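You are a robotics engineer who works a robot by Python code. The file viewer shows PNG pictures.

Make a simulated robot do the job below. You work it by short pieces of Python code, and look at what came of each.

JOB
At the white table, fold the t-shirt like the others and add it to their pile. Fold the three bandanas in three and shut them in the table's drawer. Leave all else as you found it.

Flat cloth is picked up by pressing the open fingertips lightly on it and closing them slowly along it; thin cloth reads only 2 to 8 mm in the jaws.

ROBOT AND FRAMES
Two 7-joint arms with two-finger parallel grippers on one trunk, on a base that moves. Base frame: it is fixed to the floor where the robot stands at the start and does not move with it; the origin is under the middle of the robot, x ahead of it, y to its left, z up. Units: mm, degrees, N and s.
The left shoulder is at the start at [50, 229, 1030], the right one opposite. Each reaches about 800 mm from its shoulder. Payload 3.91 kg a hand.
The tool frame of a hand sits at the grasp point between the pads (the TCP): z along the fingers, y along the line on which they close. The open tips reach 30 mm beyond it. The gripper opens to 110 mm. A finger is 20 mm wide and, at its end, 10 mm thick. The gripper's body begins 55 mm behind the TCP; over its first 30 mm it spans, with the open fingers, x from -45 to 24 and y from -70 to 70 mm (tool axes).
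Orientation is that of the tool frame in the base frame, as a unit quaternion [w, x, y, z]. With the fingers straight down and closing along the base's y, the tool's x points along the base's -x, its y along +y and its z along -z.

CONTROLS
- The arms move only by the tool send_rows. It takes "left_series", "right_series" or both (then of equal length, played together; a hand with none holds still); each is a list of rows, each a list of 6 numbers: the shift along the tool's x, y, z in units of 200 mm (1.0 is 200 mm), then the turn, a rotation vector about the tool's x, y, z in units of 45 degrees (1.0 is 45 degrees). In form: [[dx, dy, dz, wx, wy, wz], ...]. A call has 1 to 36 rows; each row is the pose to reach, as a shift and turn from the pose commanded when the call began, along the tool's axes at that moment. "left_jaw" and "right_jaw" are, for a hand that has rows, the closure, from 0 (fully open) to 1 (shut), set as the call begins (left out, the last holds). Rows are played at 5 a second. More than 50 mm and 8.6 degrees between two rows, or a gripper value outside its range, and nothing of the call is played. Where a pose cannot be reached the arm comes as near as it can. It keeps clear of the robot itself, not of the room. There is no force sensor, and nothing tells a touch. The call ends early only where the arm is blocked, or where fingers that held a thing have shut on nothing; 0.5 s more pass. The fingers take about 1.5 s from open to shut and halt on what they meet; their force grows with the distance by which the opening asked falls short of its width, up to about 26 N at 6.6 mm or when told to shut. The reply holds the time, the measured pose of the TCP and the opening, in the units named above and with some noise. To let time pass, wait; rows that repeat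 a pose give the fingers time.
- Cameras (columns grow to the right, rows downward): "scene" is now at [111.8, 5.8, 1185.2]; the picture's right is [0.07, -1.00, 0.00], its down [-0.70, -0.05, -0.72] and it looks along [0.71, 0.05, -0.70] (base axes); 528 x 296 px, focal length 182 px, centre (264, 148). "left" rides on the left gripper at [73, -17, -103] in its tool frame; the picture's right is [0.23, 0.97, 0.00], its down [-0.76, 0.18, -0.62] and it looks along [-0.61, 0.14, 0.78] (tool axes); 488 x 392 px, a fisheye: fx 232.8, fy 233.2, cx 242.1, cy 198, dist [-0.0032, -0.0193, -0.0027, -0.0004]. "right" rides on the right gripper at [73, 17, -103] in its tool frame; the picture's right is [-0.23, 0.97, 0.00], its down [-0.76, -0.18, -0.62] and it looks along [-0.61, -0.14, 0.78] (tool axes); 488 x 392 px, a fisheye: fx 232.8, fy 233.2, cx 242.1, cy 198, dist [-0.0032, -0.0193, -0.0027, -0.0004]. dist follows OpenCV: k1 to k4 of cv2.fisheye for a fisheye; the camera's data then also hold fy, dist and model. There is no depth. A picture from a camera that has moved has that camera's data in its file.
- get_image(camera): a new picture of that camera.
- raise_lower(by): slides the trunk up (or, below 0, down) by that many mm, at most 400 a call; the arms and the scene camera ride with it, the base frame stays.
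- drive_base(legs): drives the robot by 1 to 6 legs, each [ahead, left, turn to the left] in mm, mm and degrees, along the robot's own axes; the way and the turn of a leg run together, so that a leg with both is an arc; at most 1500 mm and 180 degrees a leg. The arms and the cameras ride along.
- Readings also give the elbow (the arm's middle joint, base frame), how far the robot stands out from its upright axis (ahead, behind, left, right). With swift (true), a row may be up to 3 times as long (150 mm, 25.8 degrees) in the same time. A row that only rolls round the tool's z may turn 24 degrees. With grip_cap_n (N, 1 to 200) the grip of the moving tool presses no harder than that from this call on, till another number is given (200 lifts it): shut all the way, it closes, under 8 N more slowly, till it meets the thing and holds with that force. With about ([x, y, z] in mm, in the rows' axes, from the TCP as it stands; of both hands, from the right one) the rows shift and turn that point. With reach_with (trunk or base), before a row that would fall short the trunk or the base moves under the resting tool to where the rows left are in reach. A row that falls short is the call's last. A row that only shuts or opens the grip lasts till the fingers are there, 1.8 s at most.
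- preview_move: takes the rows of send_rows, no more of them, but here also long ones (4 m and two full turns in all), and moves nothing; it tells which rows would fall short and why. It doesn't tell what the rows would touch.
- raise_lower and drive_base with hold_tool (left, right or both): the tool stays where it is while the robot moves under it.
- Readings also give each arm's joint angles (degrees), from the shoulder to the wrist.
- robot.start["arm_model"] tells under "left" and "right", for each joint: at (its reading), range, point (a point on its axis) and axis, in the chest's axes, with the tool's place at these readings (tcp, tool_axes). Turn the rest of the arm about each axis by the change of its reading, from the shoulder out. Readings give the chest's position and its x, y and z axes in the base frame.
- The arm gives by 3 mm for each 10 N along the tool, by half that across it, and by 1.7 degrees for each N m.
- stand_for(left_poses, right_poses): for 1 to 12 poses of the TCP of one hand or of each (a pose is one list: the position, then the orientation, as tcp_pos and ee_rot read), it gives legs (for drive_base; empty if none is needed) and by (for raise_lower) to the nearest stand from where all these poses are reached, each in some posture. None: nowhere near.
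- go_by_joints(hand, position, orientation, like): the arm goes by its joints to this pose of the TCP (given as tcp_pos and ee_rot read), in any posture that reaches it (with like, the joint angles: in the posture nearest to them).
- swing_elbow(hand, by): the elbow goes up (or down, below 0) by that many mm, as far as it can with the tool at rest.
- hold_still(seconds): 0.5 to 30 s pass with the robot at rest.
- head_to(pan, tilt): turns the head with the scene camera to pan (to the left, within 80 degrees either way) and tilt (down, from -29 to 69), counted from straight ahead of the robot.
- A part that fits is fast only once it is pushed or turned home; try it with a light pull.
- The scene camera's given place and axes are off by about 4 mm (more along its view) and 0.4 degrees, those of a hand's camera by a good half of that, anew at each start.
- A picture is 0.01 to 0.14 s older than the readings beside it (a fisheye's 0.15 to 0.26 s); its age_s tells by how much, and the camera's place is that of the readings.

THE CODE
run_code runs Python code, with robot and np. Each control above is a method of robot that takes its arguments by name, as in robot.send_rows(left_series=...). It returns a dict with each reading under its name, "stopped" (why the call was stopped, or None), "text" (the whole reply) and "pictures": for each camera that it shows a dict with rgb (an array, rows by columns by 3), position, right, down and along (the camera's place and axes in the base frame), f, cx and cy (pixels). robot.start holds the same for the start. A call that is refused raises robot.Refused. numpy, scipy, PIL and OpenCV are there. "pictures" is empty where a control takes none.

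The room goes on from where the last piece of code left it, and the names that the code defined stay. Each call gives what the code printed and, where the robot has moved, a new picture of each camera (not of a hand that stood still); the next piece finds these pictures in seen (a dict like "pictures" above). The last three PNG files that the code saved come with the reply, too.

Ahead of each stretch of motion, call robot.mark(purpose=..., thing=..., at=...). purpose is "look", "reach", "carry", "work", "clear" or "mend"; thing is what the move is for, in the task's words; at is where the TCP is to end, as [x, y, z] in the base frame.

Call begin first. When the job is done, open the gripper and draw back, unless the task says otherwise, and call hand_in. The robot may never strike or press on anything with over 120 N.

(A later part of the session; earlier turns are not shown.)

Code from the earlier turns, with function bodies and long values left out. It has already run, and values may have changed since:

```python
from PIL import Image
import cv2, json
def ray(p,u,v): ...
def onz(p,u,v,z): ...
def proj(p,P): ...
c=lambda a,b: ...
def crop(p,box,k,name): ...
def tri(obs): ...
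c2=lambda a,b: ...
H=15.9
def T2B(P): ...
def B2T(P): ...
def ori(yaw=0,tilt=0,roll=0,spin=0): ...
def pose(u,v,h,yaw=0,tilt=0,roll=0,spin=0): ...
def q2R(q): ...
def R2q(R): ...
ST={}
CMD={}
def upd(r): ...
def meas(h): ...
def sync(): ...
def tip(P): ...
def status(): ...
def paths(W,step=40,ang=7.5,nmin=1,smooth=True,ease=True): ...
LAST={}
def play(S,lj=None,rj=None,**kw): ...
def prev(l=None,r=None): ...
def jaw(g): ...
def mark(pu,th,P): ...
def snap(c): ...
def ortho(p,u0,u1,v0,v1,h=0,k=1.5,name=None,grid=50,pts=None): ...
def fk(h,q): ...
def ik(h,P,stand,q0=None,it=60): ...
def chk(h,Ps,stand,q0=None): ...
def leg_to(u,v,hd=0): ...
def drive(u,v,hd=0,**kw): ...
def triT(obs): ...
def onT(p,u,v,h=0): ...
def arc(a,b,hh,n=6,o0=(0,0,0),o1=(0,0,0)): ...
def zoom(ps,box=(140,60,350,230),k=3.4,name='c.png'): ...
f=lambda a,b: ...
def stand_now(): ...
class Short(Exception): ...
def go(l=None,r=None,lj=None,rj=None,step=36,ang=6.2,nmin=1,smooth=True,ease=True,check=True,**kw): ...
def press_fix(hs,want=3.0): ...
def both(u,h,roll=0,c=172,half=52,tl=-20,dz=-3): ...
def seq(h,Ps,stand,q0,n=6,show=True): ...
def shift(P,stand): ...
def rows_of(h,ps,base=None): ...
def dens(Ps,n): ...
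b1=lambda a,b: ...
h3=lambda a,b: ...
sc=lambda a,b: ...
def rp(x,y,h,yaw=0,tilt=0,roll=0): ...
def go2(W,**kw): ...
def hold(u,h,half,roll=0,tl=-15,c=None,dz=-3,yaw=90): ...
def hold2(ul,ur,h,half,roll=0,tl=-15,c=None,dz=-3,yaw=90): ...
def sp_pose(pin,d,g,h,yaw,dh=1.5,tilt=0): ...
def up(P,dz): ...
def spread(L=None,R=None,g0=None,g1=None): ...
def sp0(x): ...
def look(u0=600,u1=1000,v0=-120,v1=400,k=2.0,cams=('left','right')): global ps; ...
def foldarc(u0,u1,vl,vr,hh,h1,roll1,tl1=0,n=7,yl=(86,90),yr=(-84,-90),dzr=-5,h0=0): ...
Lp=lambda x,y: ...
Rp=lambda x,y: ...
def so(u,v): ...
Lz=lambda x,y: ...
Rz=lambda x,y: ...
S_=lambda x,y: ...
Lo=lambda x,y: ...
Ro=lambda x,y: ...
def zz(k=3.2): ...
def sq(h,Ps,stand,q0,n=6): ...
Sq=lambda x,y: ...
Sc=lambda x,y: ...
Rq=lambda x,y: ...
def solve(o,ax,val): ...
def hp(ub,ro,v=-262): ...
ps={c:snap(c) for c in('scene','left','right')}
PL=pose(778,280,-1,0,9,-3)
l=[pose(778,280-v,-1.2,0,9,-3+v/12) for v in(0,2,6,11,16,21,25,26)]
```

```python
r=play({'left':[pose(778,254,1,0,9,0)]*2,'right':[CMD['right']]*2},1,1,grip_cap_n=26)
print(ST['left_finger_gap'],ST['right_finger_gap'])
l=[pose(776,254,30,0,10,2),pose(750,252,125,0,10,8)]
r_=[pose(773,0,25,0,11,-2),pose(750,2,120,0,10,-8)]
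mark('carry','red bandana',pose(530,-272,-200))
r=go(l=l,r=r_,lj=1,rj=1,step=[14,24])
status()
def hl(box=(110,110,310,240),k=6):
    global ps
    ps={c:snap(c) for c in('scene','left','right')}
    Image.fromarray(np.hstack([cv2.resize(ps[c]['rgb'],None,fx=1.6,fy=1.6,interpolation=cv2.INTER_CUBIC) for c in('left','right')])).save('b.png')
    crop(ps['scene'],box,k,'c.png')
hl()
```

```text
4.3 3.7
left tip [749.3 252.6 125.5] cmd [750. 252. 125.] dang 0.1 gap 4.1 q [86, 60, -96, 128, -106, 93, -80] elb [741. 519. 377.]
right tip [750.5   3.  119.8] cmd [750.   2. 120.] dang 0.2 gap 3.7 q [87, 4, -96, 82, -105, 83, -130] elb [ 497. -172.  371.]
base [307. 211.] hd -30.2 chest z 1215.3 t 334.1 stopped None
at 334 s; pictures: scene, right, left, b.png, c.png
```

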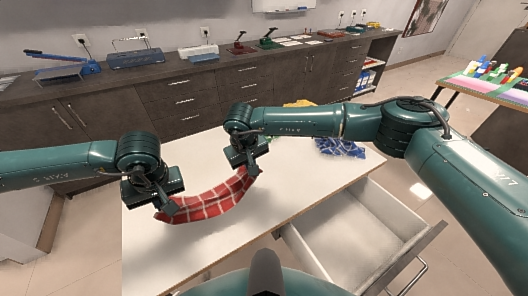

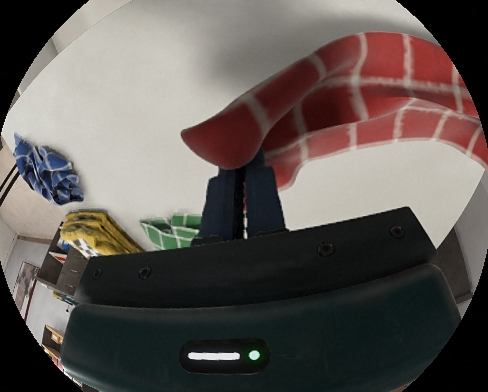

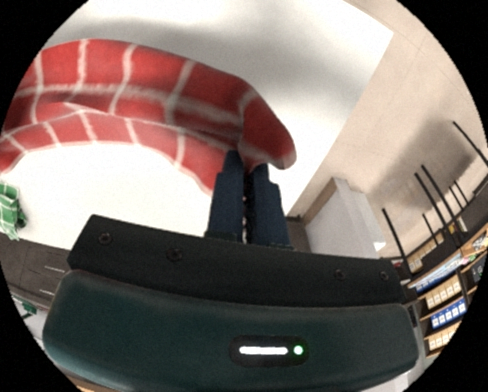

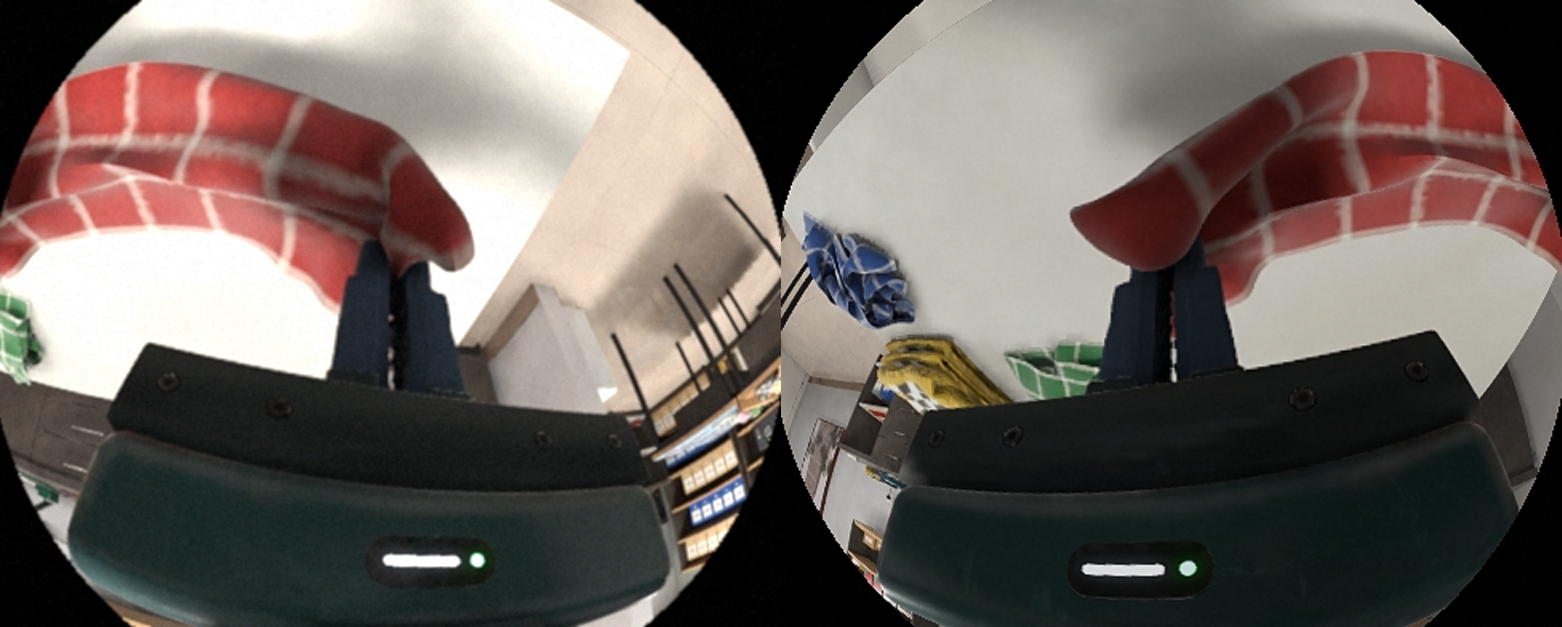

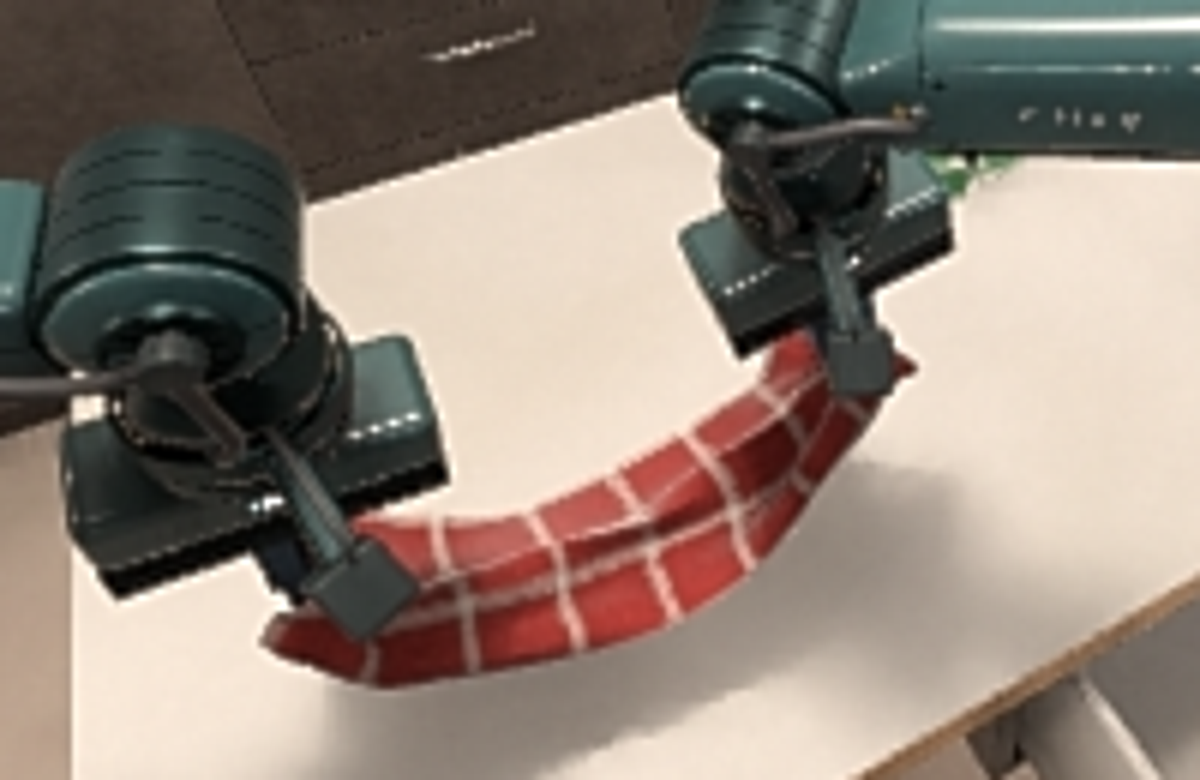

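```python
def drive2(pts,**kw):
    "pts: table-frame stands (u,v,heading)"
    keep=ST['robot x, y, heading'];legs=[]
    for u,v,hd in pts:
        legs.append(leg_to(u,v,hd));b=T2B([u,v,0]);ST['robot x, y, heading']=[b[0],b[1],H+hd]
    ST['robot x, y, heading']=keep
    r=robot.drive_base(legs=legs,**kw);upd(r);sync();LAST['r']=r
    if r['stopped']:print(r['text'])
    return r
r=drive2([(100,90,-12),(85,-272,0)])
status()
hl((100,100,430,296),4)
```

```text
left tip [445.  -17.3 125. ] cmd [445.  -17.3 125. ] dang 0.0 gap 4.1 q [86, 60, -96, 128, -106, 93, -80] elb [304. 210. 377.]
right tip [ 570.8 -232.4  119.4] cmd [ 570.8 -232.4  119.4] dang 0.0 gap 3.6 q [87, 4, -96, 82, -105, 83, -130] elb [ 439. -511.  371.]
base [  84. -275.] hd -0.3 chest z 1215.2 t 339.9 stopped None
at 340 s; pictures: scene, right, left, b.png, c.png
```

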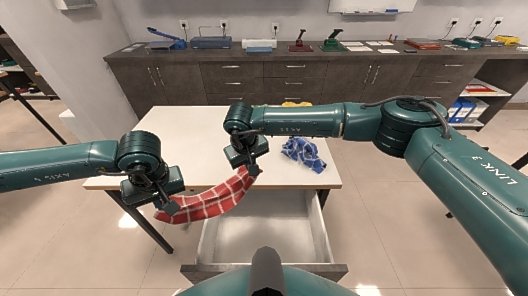

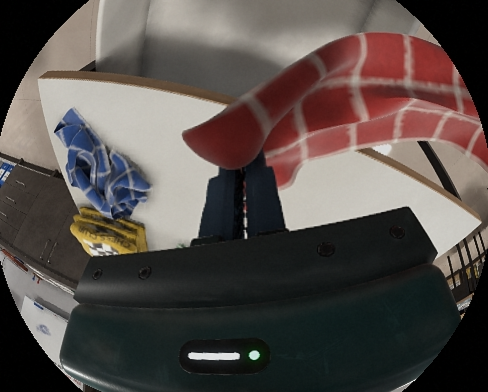

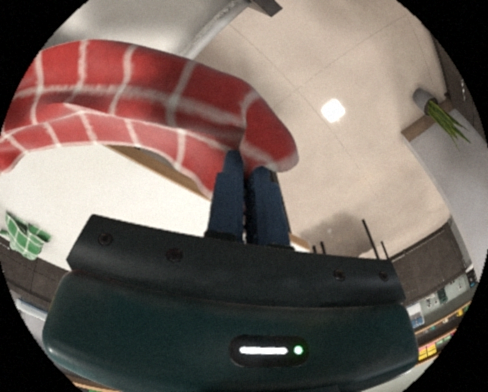

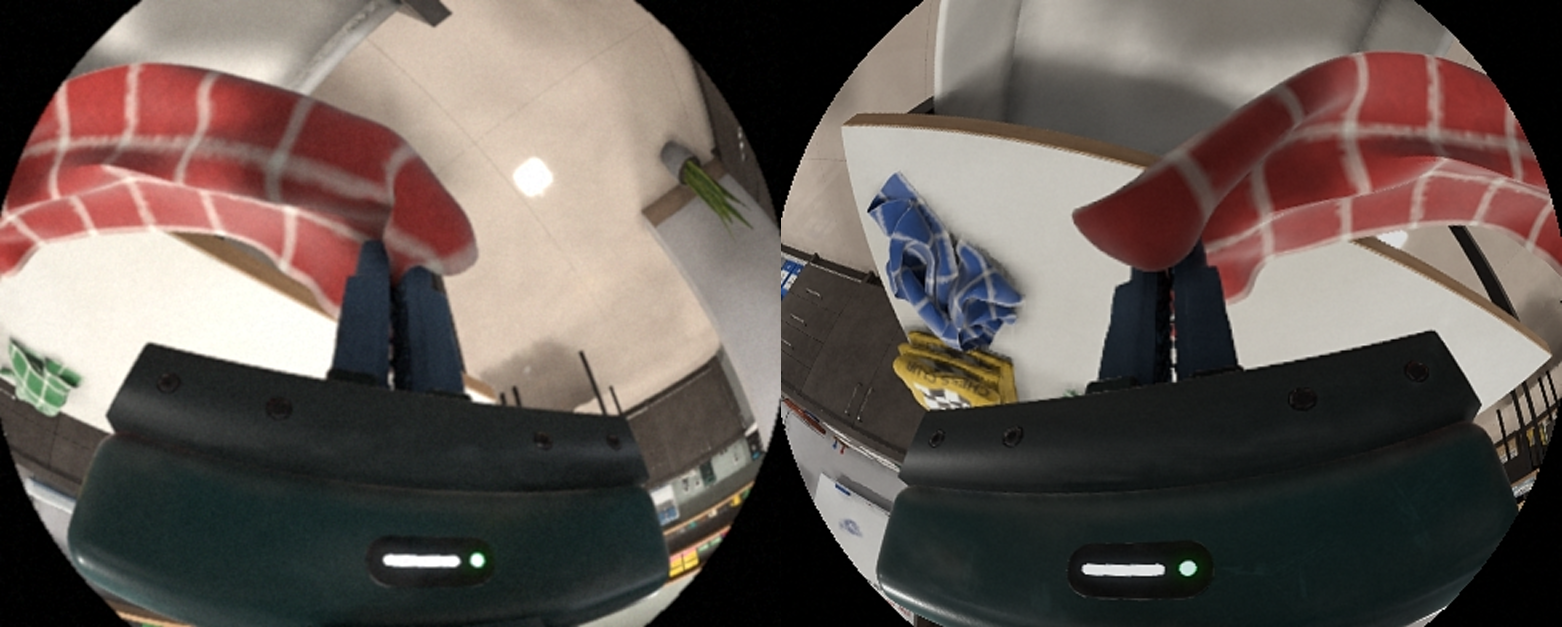

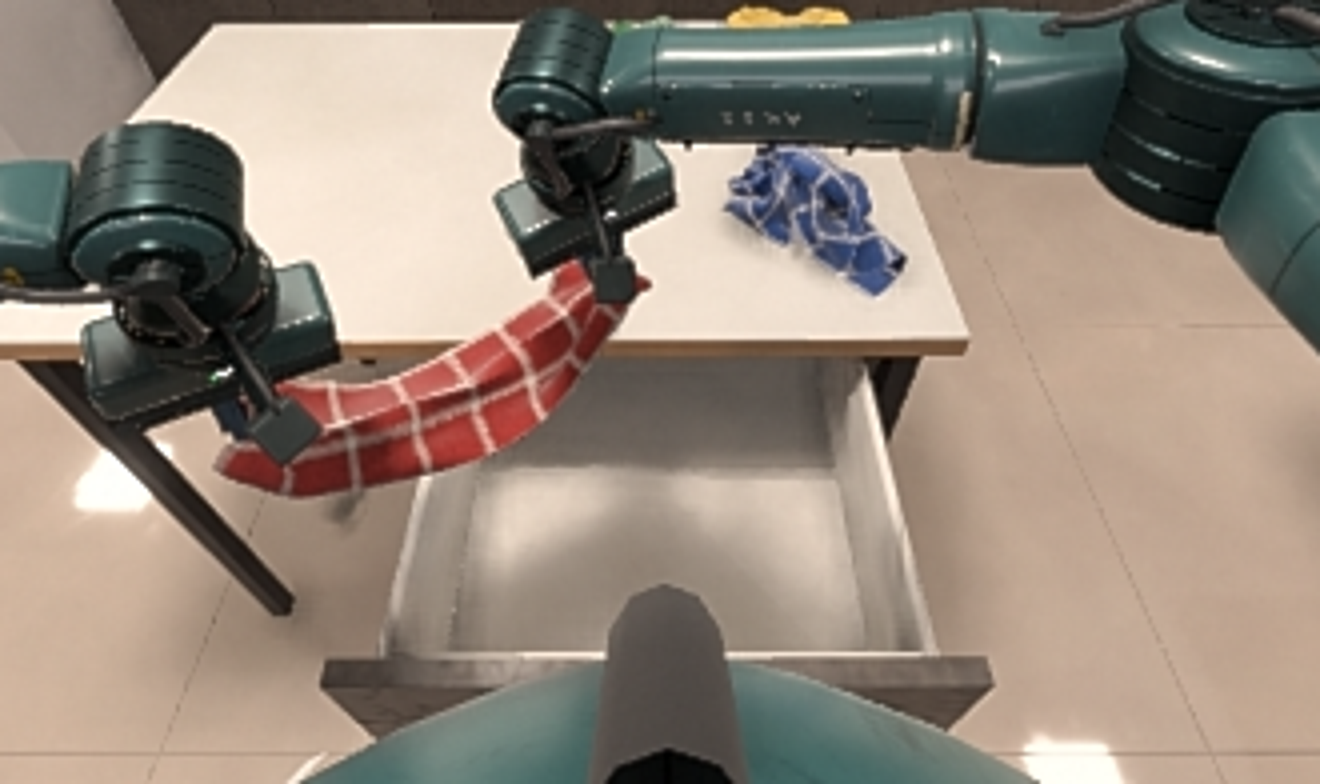

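```python
Sc=lambda x,y:(ps['scene'],100+(x+.5)/4-.5,100+(y+.5)/4-.5)
print('table edge',onT(*Sc(700,341),0),onT(*Sc(968,340),0))
print('panel',onT(*Sc(324,659),-27),onT(*Sc(989,659),-27),onT(*Sc(993,686),-27))
for h in(-50,-58,-66):print(h,'L',onT(*Sc(391,650),h),onT(*Sc(433,478),h),'R',onT(*Sc(925,650),h),onT(*Sc(862,365),h))
for h in(-195,-205,-215):print(h,'L',onT(*Sc(452,645),h),onT(*Sc(478,470),h),'R',onT(*Sc(862,645),h),onT(*Sc(825,365),h))
DC=-272
def hd_(u,h,half,tl=10,ro=8,dz=-5): return pose(u,DC+half,h,0,tl,ro),pose(u,DC-half,h+dz,0,tl,-ro)
for z in(1216,1100,1040):
    st=(84,-275,0,z)
    for i,hn in enumerate(('left','right')):
        o=sq(hn,[hd_(520,60,125)[i],hd_(520,-100,125)[i],hd_(535,-200,125)[i]],st,ST[hn+'_joint angles'])
        print(z,hn,[round(x[0]) for x in o],o[-1][1].round().astype(int).tolist(),'elb',o[-1][2][3].round(),'wr',o[-1][2][5].round())
```

```text
table edge [ 600.  -318.5    0. ] [ 599.8 -565.7    0. ]
panel [353.1 -47.3 -27. ] [ 350.6 -507.6  -27. ] [ 334.7 -504.8  -27. ]
-50 L [364.9 -84.8 -50. ] [494.9 -86.2 -50. ] R [ 362.8 -472.3  -50. ] [ 607.6 -478.9  -50. ]
-58 L [367.2 -82.2 -58. ] [498.9 -83.7 -58. ] R [ 365.1 -474.9  -58. ] [ 613.1 -481.6  -58. ]
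-66 L [369.4 -79.7 -66. ] [502.9 -81.1 -66. ] R [ 367.3 -477.5  -66. ] [ 618.6 -484.3  -66. ]
-195 L [ 409.9  -92.5 -195. ] [ 576.3  -86.4 -195. ] R [ 408.  -463.5 -195. ] [ 707.8 -482.9 -195. ]
-205 L [ 412.8  -90.  -205. ] [ 581.5  -83.9 -205. ] R [ 410.8 -466.1 -205. ] [ 714.7 -485.7 -205. ]
-215 L [ 415.8  -87.5 -215. ] [ 586.6  -81.3 -215. ] R [ 413.7 -468.6 -215. ] [ 721.6 -488.4 -215. ]
1216 left [0, 0, 0] [54, 15, -110, 63, -129, 55, -107] elb [377.  17. 210.] wr [ 497. -178.   15.]
1216 right [0, 0, 0] [55, 13, -112, 61, -128, 54, -107] elb [ 379. -558.  209.] wr [ 497. -366.   10.]
1100 left [0, 0, 0] [67, 25, -107, 88, -126, 69, -102] elb [396.  68. 155.] wr [ 497. -178.   15.]
1100 right [0, 0, 0] [67, 24, -108, 87, -125, 68, -102] elb [ 399. -611.  155.] wr [ 497. -366.   10.]
1040 left [0, 0, 0] [72, 28, -105, 97, -122, 75, -102] elb [401.  85. 126.] wr [ 497. -178.   15.]
1040 right [0, 0, 0] [72, 27, -106, 96, -121, 74, -101] elb [ 404. -628.  125.] wr [ 497. -366.   10.]
at 340 s; pictures: none, as the robot has not moved
```

```python
DC=-280
def hd_(u,h,half,tl=10,ro=8,dz=-5,yaw=0,c=None):
    c=DC if c is None else c
    a=np.radians(yaw);return pose(u-half*np.sin(a),c+half*np.cos(a),h,yaw,tl,ro),pose(u+half*np.sin(a),c-half*np.cos(a),h+dz,yaw,tl,-ro)
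W=[hd_(515,105,124,yaw=14,c=-215),hd_(520,50,123,yaw=2,c=-274),hd_(522,-30,122),hd_(524,-95,122)]
mark('carry','red bandana: into the drawer',W[-1][0])
r=go2(W,step=[32,30,28,22])
status();hl((150,150,380,296),5)
```

```text
left tip [ 523.8 -157.3  -95.4] cmd [ 524. -158.  -95.] dang 0.3 gap 4.0 q [65, 24, -108, 87, -127, 68, -101] elb [393.  59. 263.]
right tip [ 524.  -403.3  -99.3] cmd [ 524. -402. -100.] dang 0.2 gap 3.6 q [66, 24, -109, 86, -126, 67, -101] elb [ 392. -615.  266.]
base [  84. -275.] hd -0.3 chest z 1215.2 t 342.7 stopped None
at 343 s; pictures: scene, right, left, b.png, c.png
```

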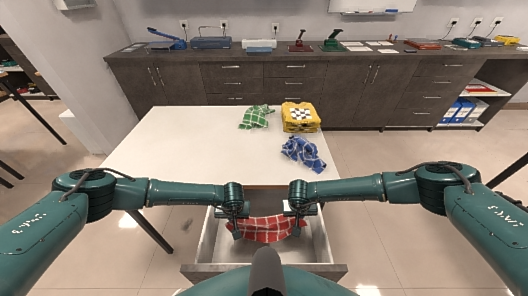

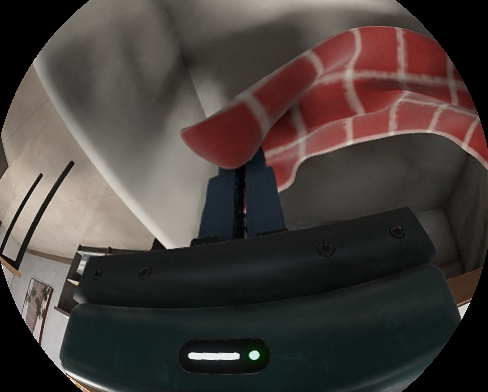

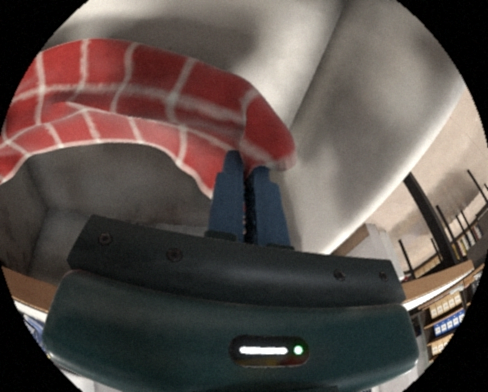

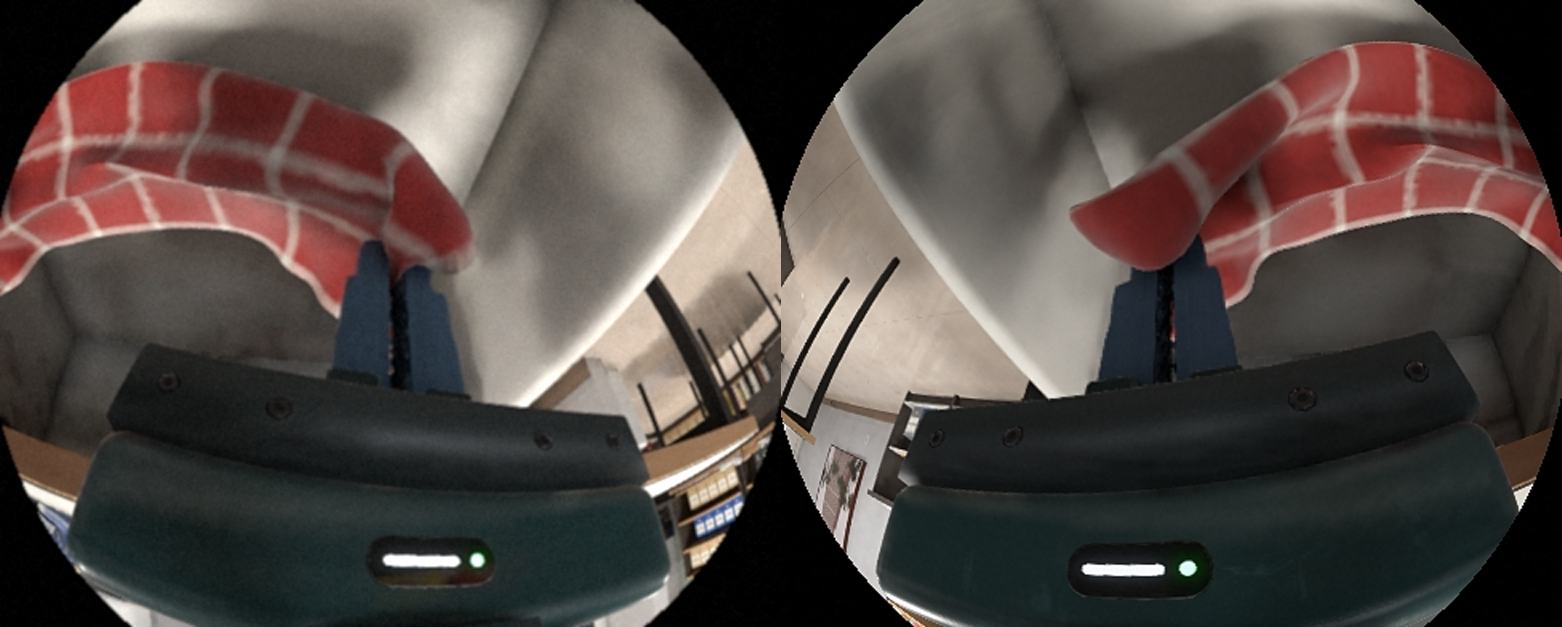

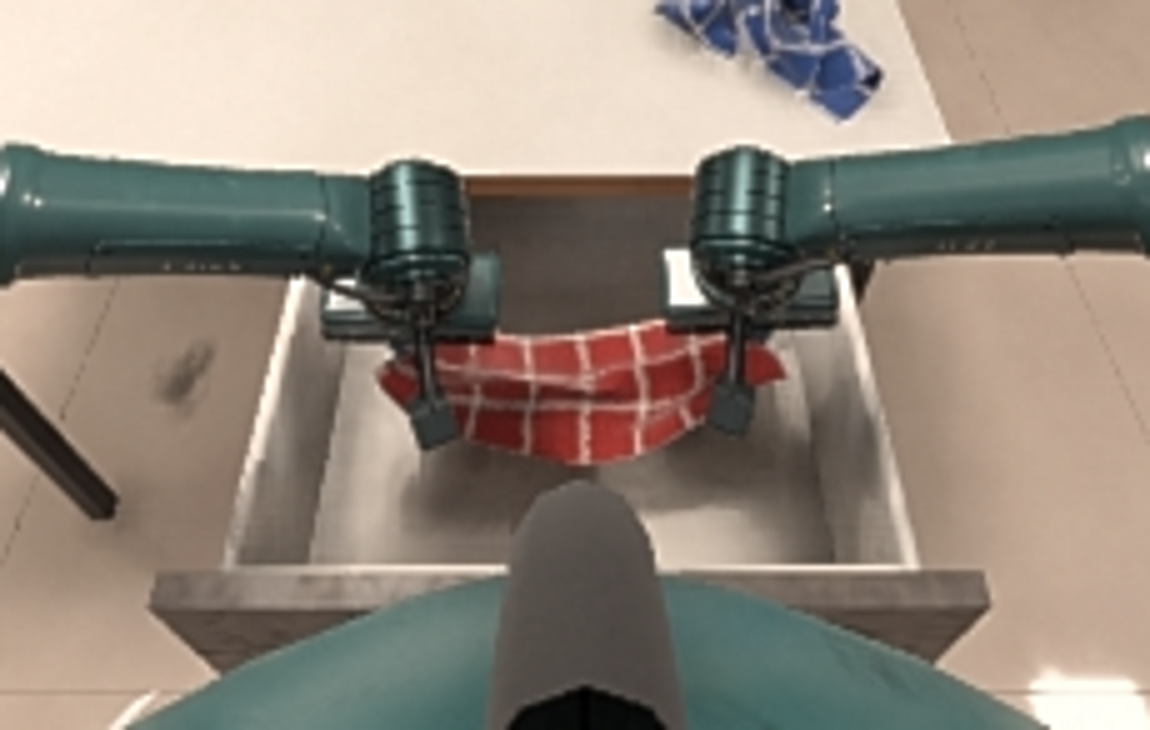

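```python
Lp=lambda x,y:(ps['left'],(x+.5)/1.6-.5,(y+.5)/1.6-.5);Rp=lambda x,y:(ps['right'],(x-781+.5)/1.6-.5,(y+.5)/1.6-.5)
for h in(-45,-58,-70):print(h,'L',[onT(*Lp(*p),h).tolist()[:2] for p in[(730,125),(600,312),(510,400)]],'R',[onT(*Rp(*p),h).tolist()[:2] for p in[(850,105),(965,290),(1058,388)]])
for h in(-190,-200,-210,-220):print(h,'L',[onT(*Lp(*p),h).tolist()[:2] for p in[(546,12),(472,192),(77,338)]],'R',[onT(*Rp(*p),h).tolist()[:2] for p in[(1052,12),(1110,185),(1492,333)]])
```

```text
-45 L [[414.3, -96.8], [491.1, -97.9], [549.5, -101.4]] R [[416.6, -445.8], [479.5, -446.8], [532.9, -443.2]]
-58 L [[411.0, -77.3], [503.4, -78.7], [573.6, -82.8]] R [[413.7, -462.3], [490.0, -463.6], [554.8, -459.2]]
-70 L [[408.0, -59.4], [514.7, -61.0], [595.7, -65.7]] R [[411.0, -477.7], [499.7, -479.1], [575.0, -474.1]]
-190 L [[401.2, -88.6], [534.0, -86.5], [751.3, -444.2]] R [[413.1, -447.9], [531.0, -453.5], [738.8, -103.2]]
-200 L [[399.8, -83.6], [538.9, -81.4], [766.7, -456.2]] R [[412.2, -451.8], [535.9, -457.7], [753.8, -90.4]]
-210 L [[398.4, -78.6], [543.9, -76.3], [782.0, -468.2]] R [[411.4, -455.7], [540.8, -461.8], [768.8, -77.5]]
-220 L [[397.0, -73.6], [548.8, -71.2], [797.3, -480.2]] R [[410.6, -459.6], [545.7, -466.0], [783.8, -64.6]]
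at 343 s; pictures: none, as the robot has not moved
```

```python
DC=-270
W=[hd_(524,-125,122,10,10),hd_(524,-165,124,10,11),hd_(524,-192,127,9,12)]
mark('carry','red bandana: into the drawer',W[-1][0])
r=go2(W,step=[20,15,9])
status();hl((150,150,380,296),5)
```

```text
left tip [ 523.9 -142.9 -192.6] cmd [ 524. -143. -192.] dang 0.3 gap 4.0 q [55, 15, -111, 65, -129, 60, -105] elb [378.  12. 212.]
right tip [ 523.4 -397.2 -196.7] cmd [ 524. -397. -197.] dang 0.4 gap 3.6 q [55, 12, -112, 62, -128, 59, -105] elb [ 377. -552.  210.]
base [  84. -275.] hd -0.3 chest z 1215.2 t 344.8 stopped None
at 345 s; pictures: scene, right, left, b.png, c.png
```

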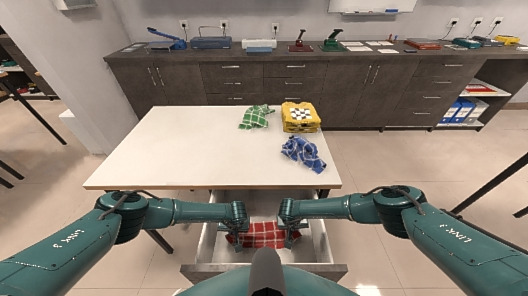

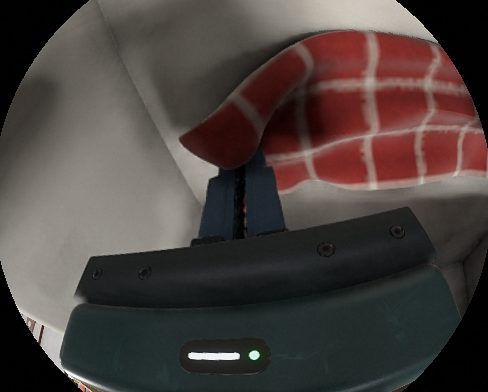

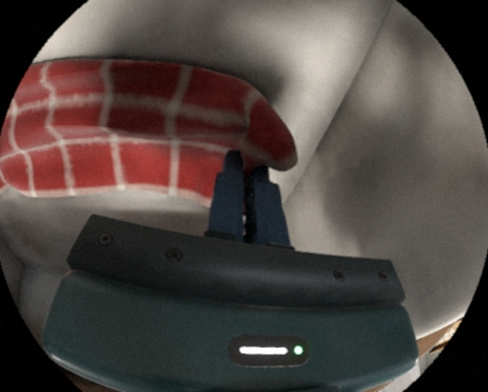

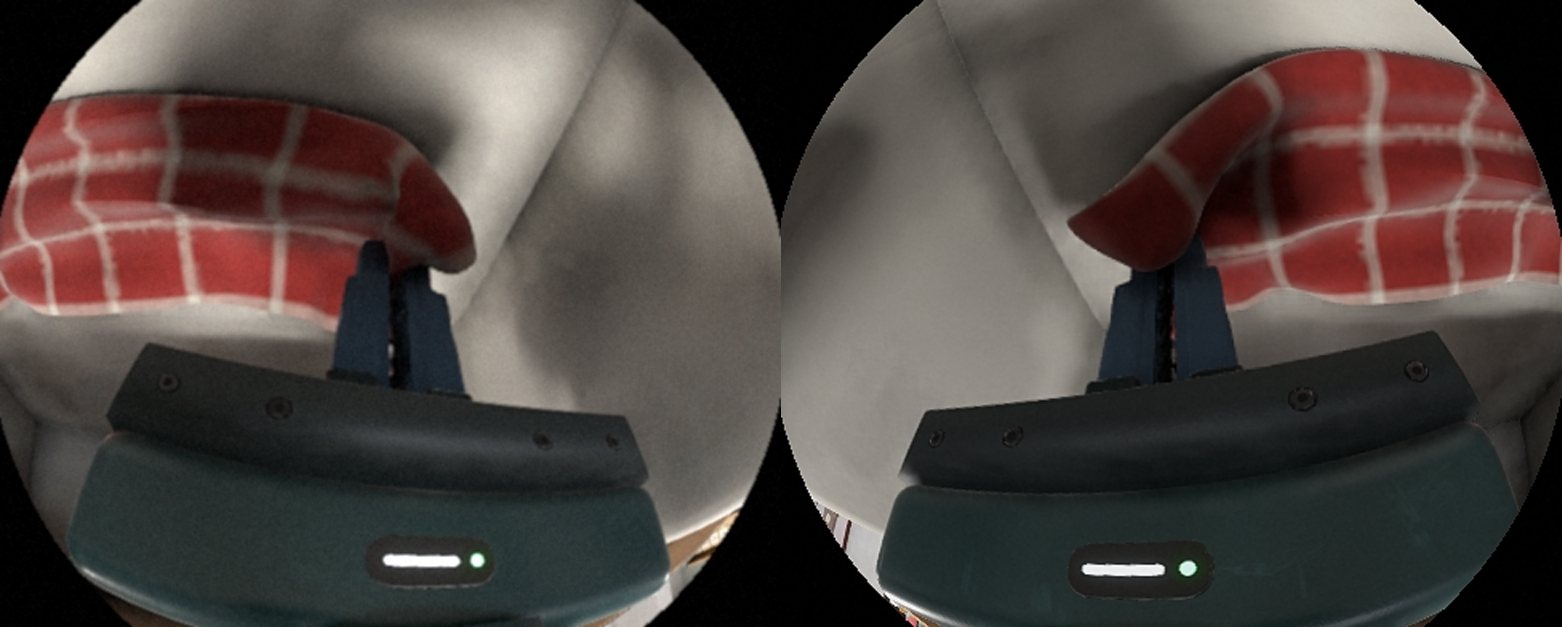

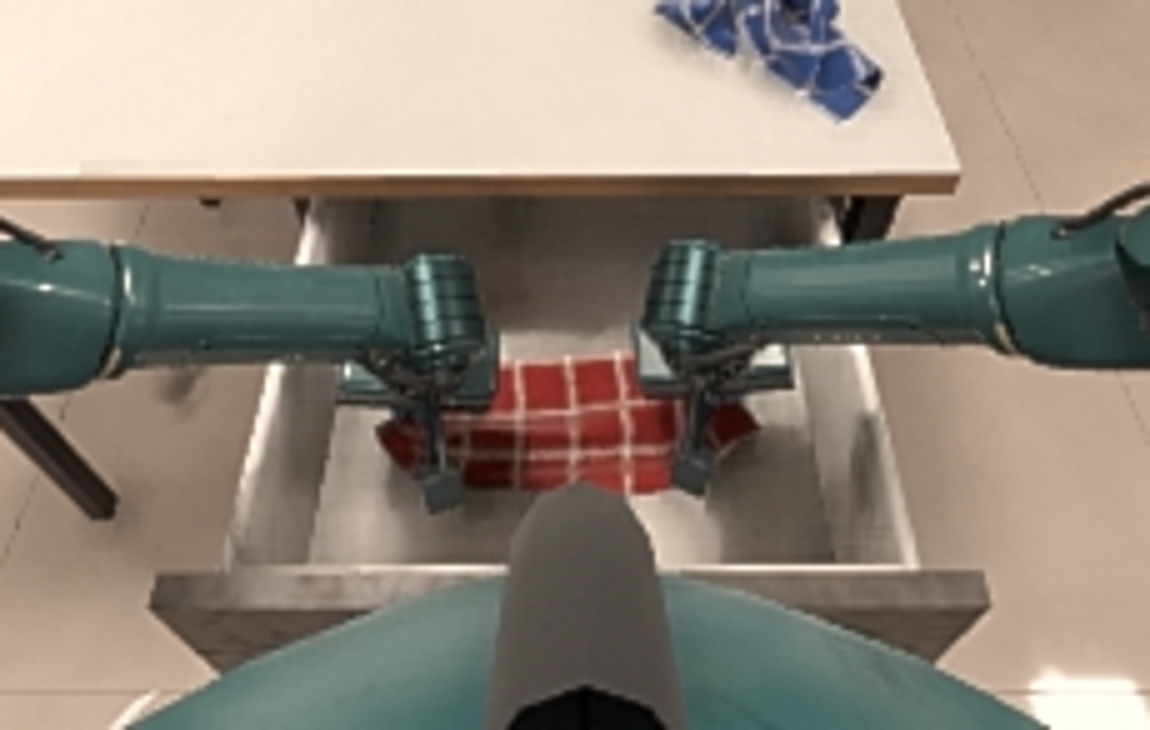

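```python
for h in(-200,-210,-220,-230):print(h,'L',[onT(*Lp(*p),h).tolist()[:2] for p in[(622,10),(540,175),(460,315)]],'R',[onT(*Rp(*p),h).tolist()[:2] for p in[(942,10),(1010,170),(1103,327)]])
a=ortho(ps['left'],420,620,-290,-60,-205,3,None,grid=25)
b=ortho(ps['right'],420,620,-480,-250,-210,3,None,grid=25)
Image.fromarray(np.hstack([a,b])).save('a.png')
```

```text
-200 L [[392.3, -85.8], [476.4, -87.9], [565.1, -88.8]] R [[395.1, -448.5], [471.1, -451.2], [569.8, -448.4]]
-210 L [[389.0, -77.4], [480.1, -79.6], [576.2, -80.6]] R [[392.0, -456.5], [474.5, -459.5], [581.7, -456.5]]
-220 L [[385.7, -68.9], [483.8, -71.3], [587.3, -72.4]] R [[388.9, -464.6], [477.9, -467.8], [593.6, -464.5]]
-230 L [[382.3, -60.5], [487.4, -63.1], [598.3, -64.2]] R [[385.8, -472.6], [481.3, -476.0], [605.4, -472.6]]
at 345 s; pictures: a.png
```

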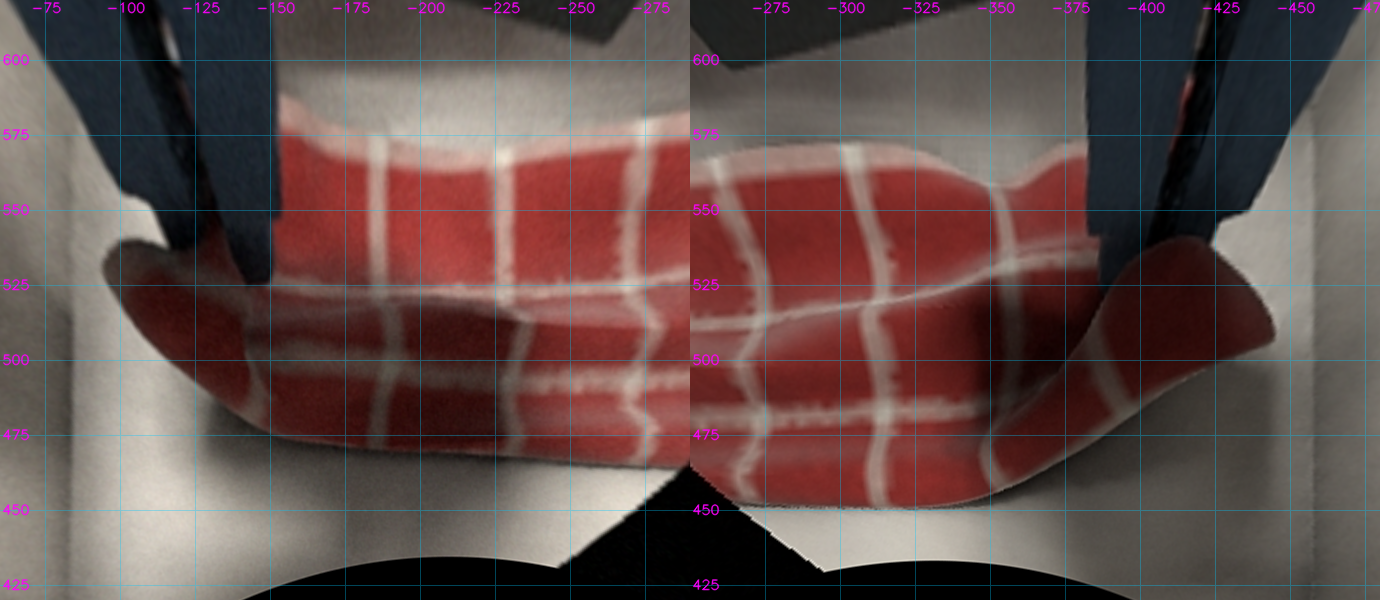

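```python
W=[hd_(524,-203,129,8,11)]
r=go2(W,step=5)
status()
dl=tip(meas('left'))[2]+203;dr=tip(meas('right'))[2]+208
print(dl,dr)
```

```text
left tip [ 523.8 -140.9 -203.2] cmd [ 524. -141. -203.] dang 0.4 gap 4.0 q [54, 14, -111, 62, -128, 58, -107] elb [374.  10. 207.]
right tip [ 524.1 -400.2 -206.7] cmd [ 524. -399. -208.] dang 0.3 gap 3.6 q [54, 11, -112, 59, -126, 57, -108] elb [ 374. -549.  205.]
base [  84. -275.] hd -0.3 chest z 1215.3 t 345.9 stopped None
-0.2239553217214052 1.2575649183628457
at 346 s; pictures: scene, right, left
```

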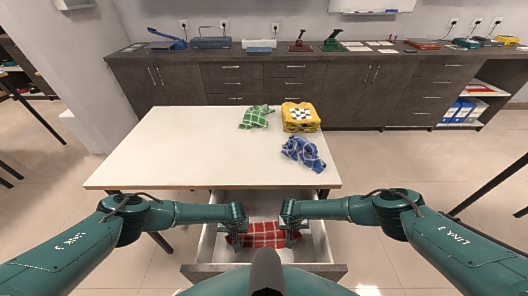

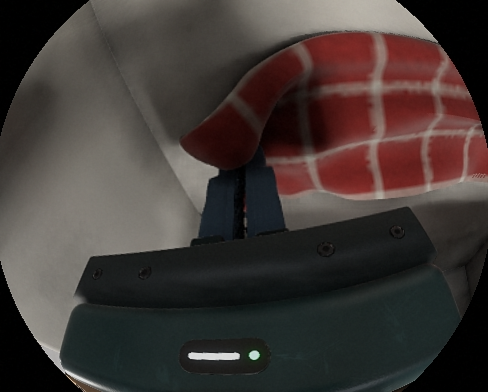

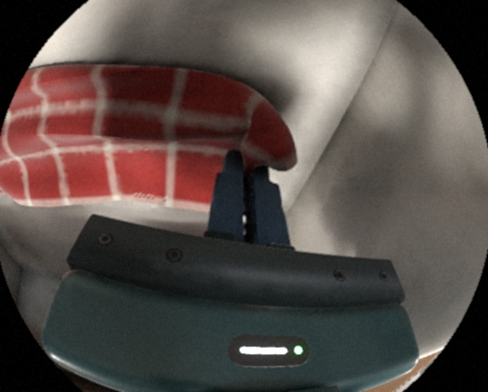

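```python
W=[hd_(524,-201,133,8,11,dz=-3),hd_(524,-197,137,8,12,dz=-3),hd_(524,-196,137,8,12,dz=-3)]
mark('clear','red bandana',hd_(524,-110,120)[0])
r=play({'left':[w[0] for w in W],'right':[w[1] for w in W]},jaw(42),jaw(42),grip_cap_n=200)
W=[hd_(524,-165,134,8,12),hd_(530,-110,126,6,8)]
r=go2(W,step=[15,25])
status();hl((150,150,380,296),5)
a=ortho(ps['left'],420,620,-290,-60,-203,3,None,grid=25)
b=ortho(ps['right'],420,620,-480,-250,-206,3,None,grid=25)
Image.fromarray(np.hstack([a,b])).save('a.png')
```

```text
left tip [ 529.5 -143.7 -110.4] cmd [ 530. -144. -110.] dang 0.1 gap 42.0 q [64, 24, -107, 82, -121, 66, -108] elb [391.  58. 260.]
right tip [ 529.8 -397.  -114.3] cmd [ 530. -396. -115.] dang 0.2 gap 41.6 q [64, 20, -108, 79, -120, 66, -107] elb [ 394. -597.  258.]
base [  84. -275.] hd -0.3 chest z 1215.3 t 348.7 stopped None
at 349 s; pictures: scene, right, left, b.png, c.png, a.png
```

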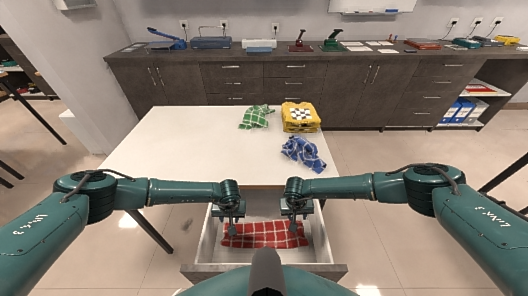

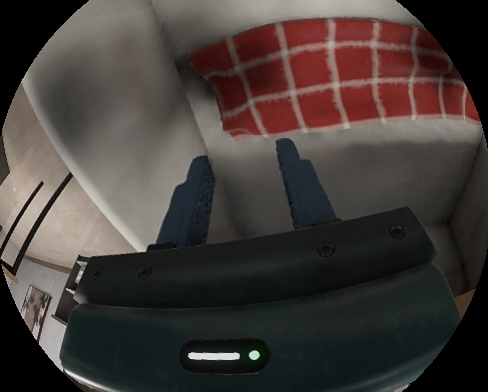

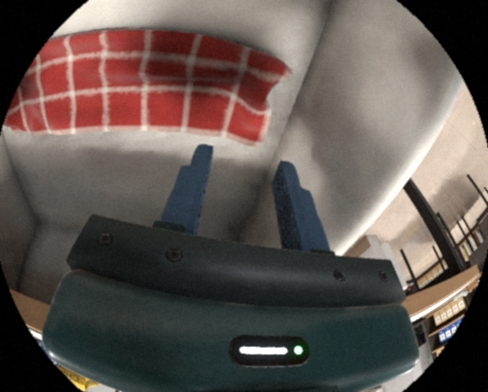

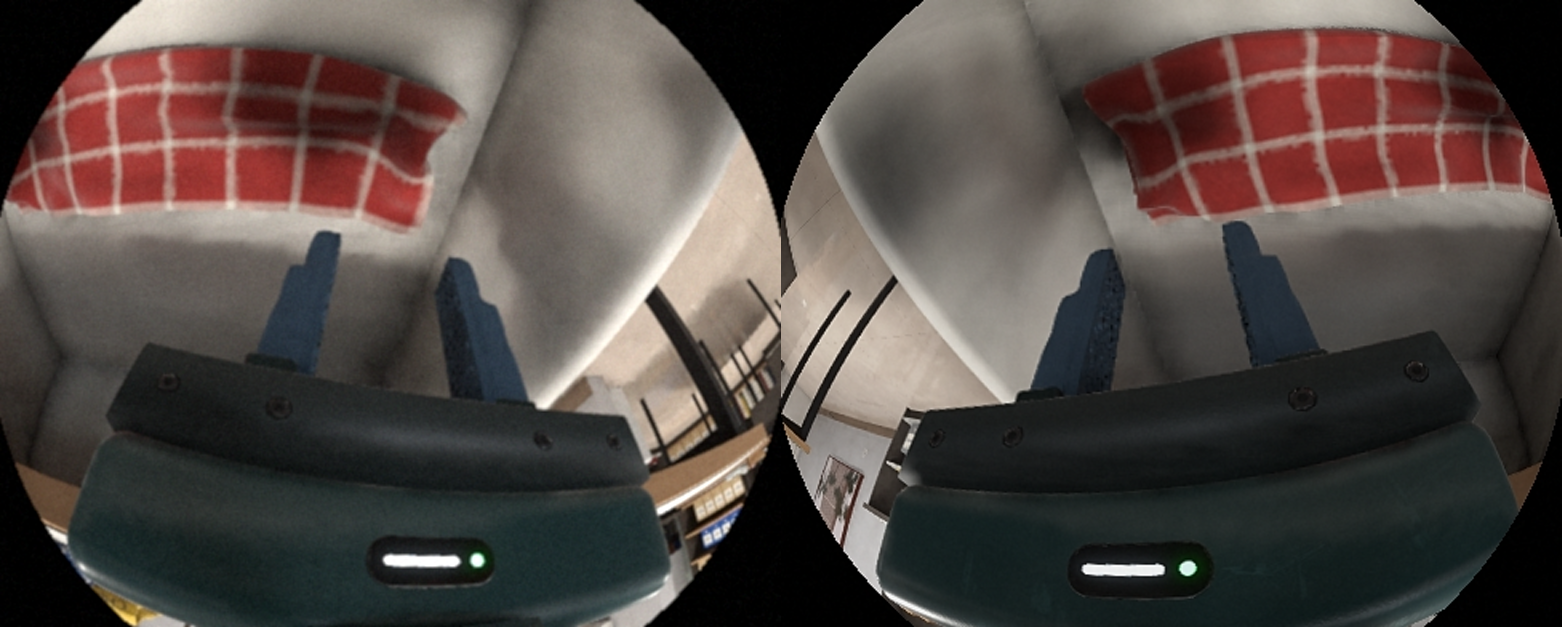

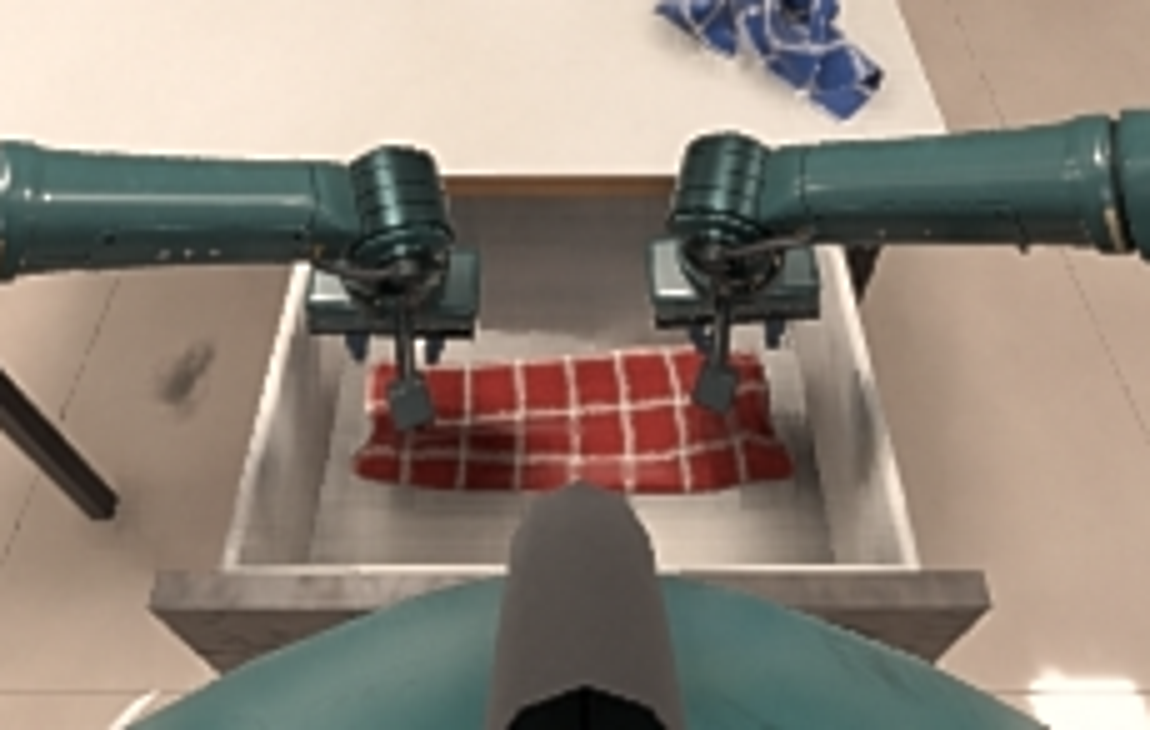

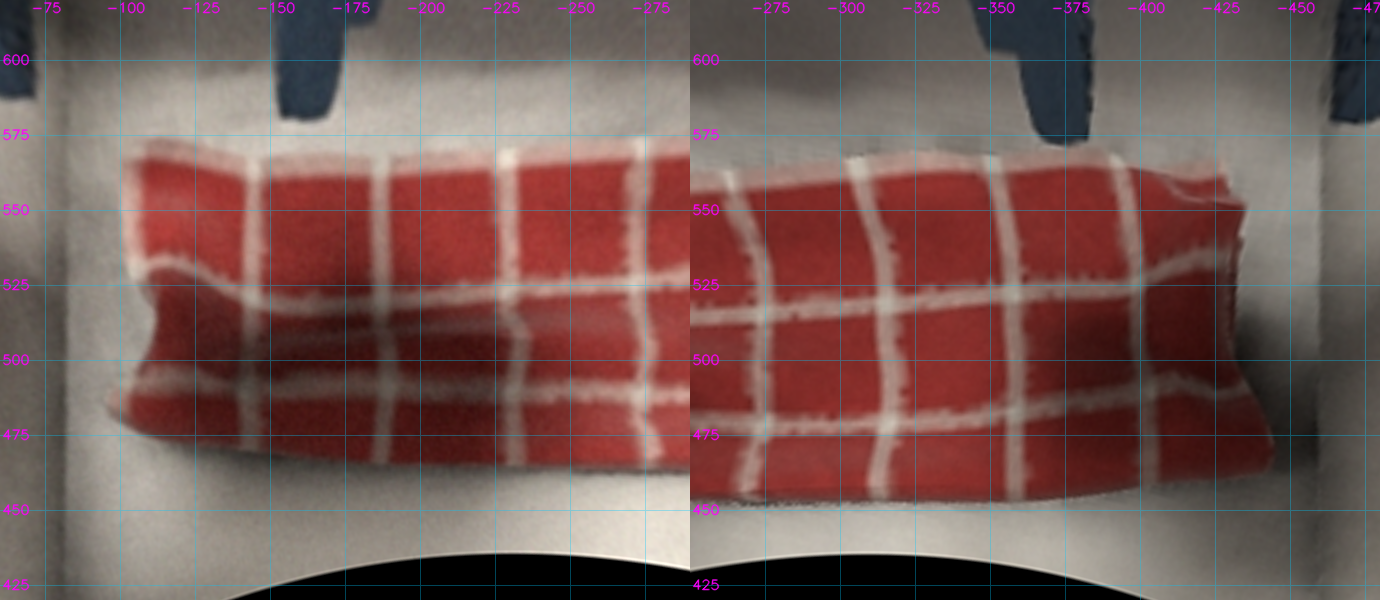

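```python
pSd=ps['scene']
l=[pose(524,-150,-30,0,8,4),pose(540,-175,60,-5,16,0),pose(640,-260,110,-25,26,0)]
r_=[pose(524,-392,-35,0,8,-4),pose(540,-415,55,0,16,0),pose(660,-490,85,0,24,0)]
mark('reach','blue bandana: corners',r_[-1])
r=go(l=l,r=r_,step=34)
status();hl((250,110,360,200),10)
```

```text
left tip [ 640.3 -259.8  109.8] cmd [ 640. -260.  110.] dang 0.2 gap 42.0 q [84, 22, -96, 89, -116, 63, -131] elb [424.  48. 356.]
right tip [ 659.9 -490.4   86.3] cmd [ 660. -490.   85.] dang 0.0 gap 41.6 q [83, 42, -98, 92, -116, 62, -123] elb [ 368. -702.  357.]
base [  84. -275.] hd -0.3 chest z 1215.3 t 351.3 stopped None
at 351 s; pictures: scene, right, left, b.png, c.png
```

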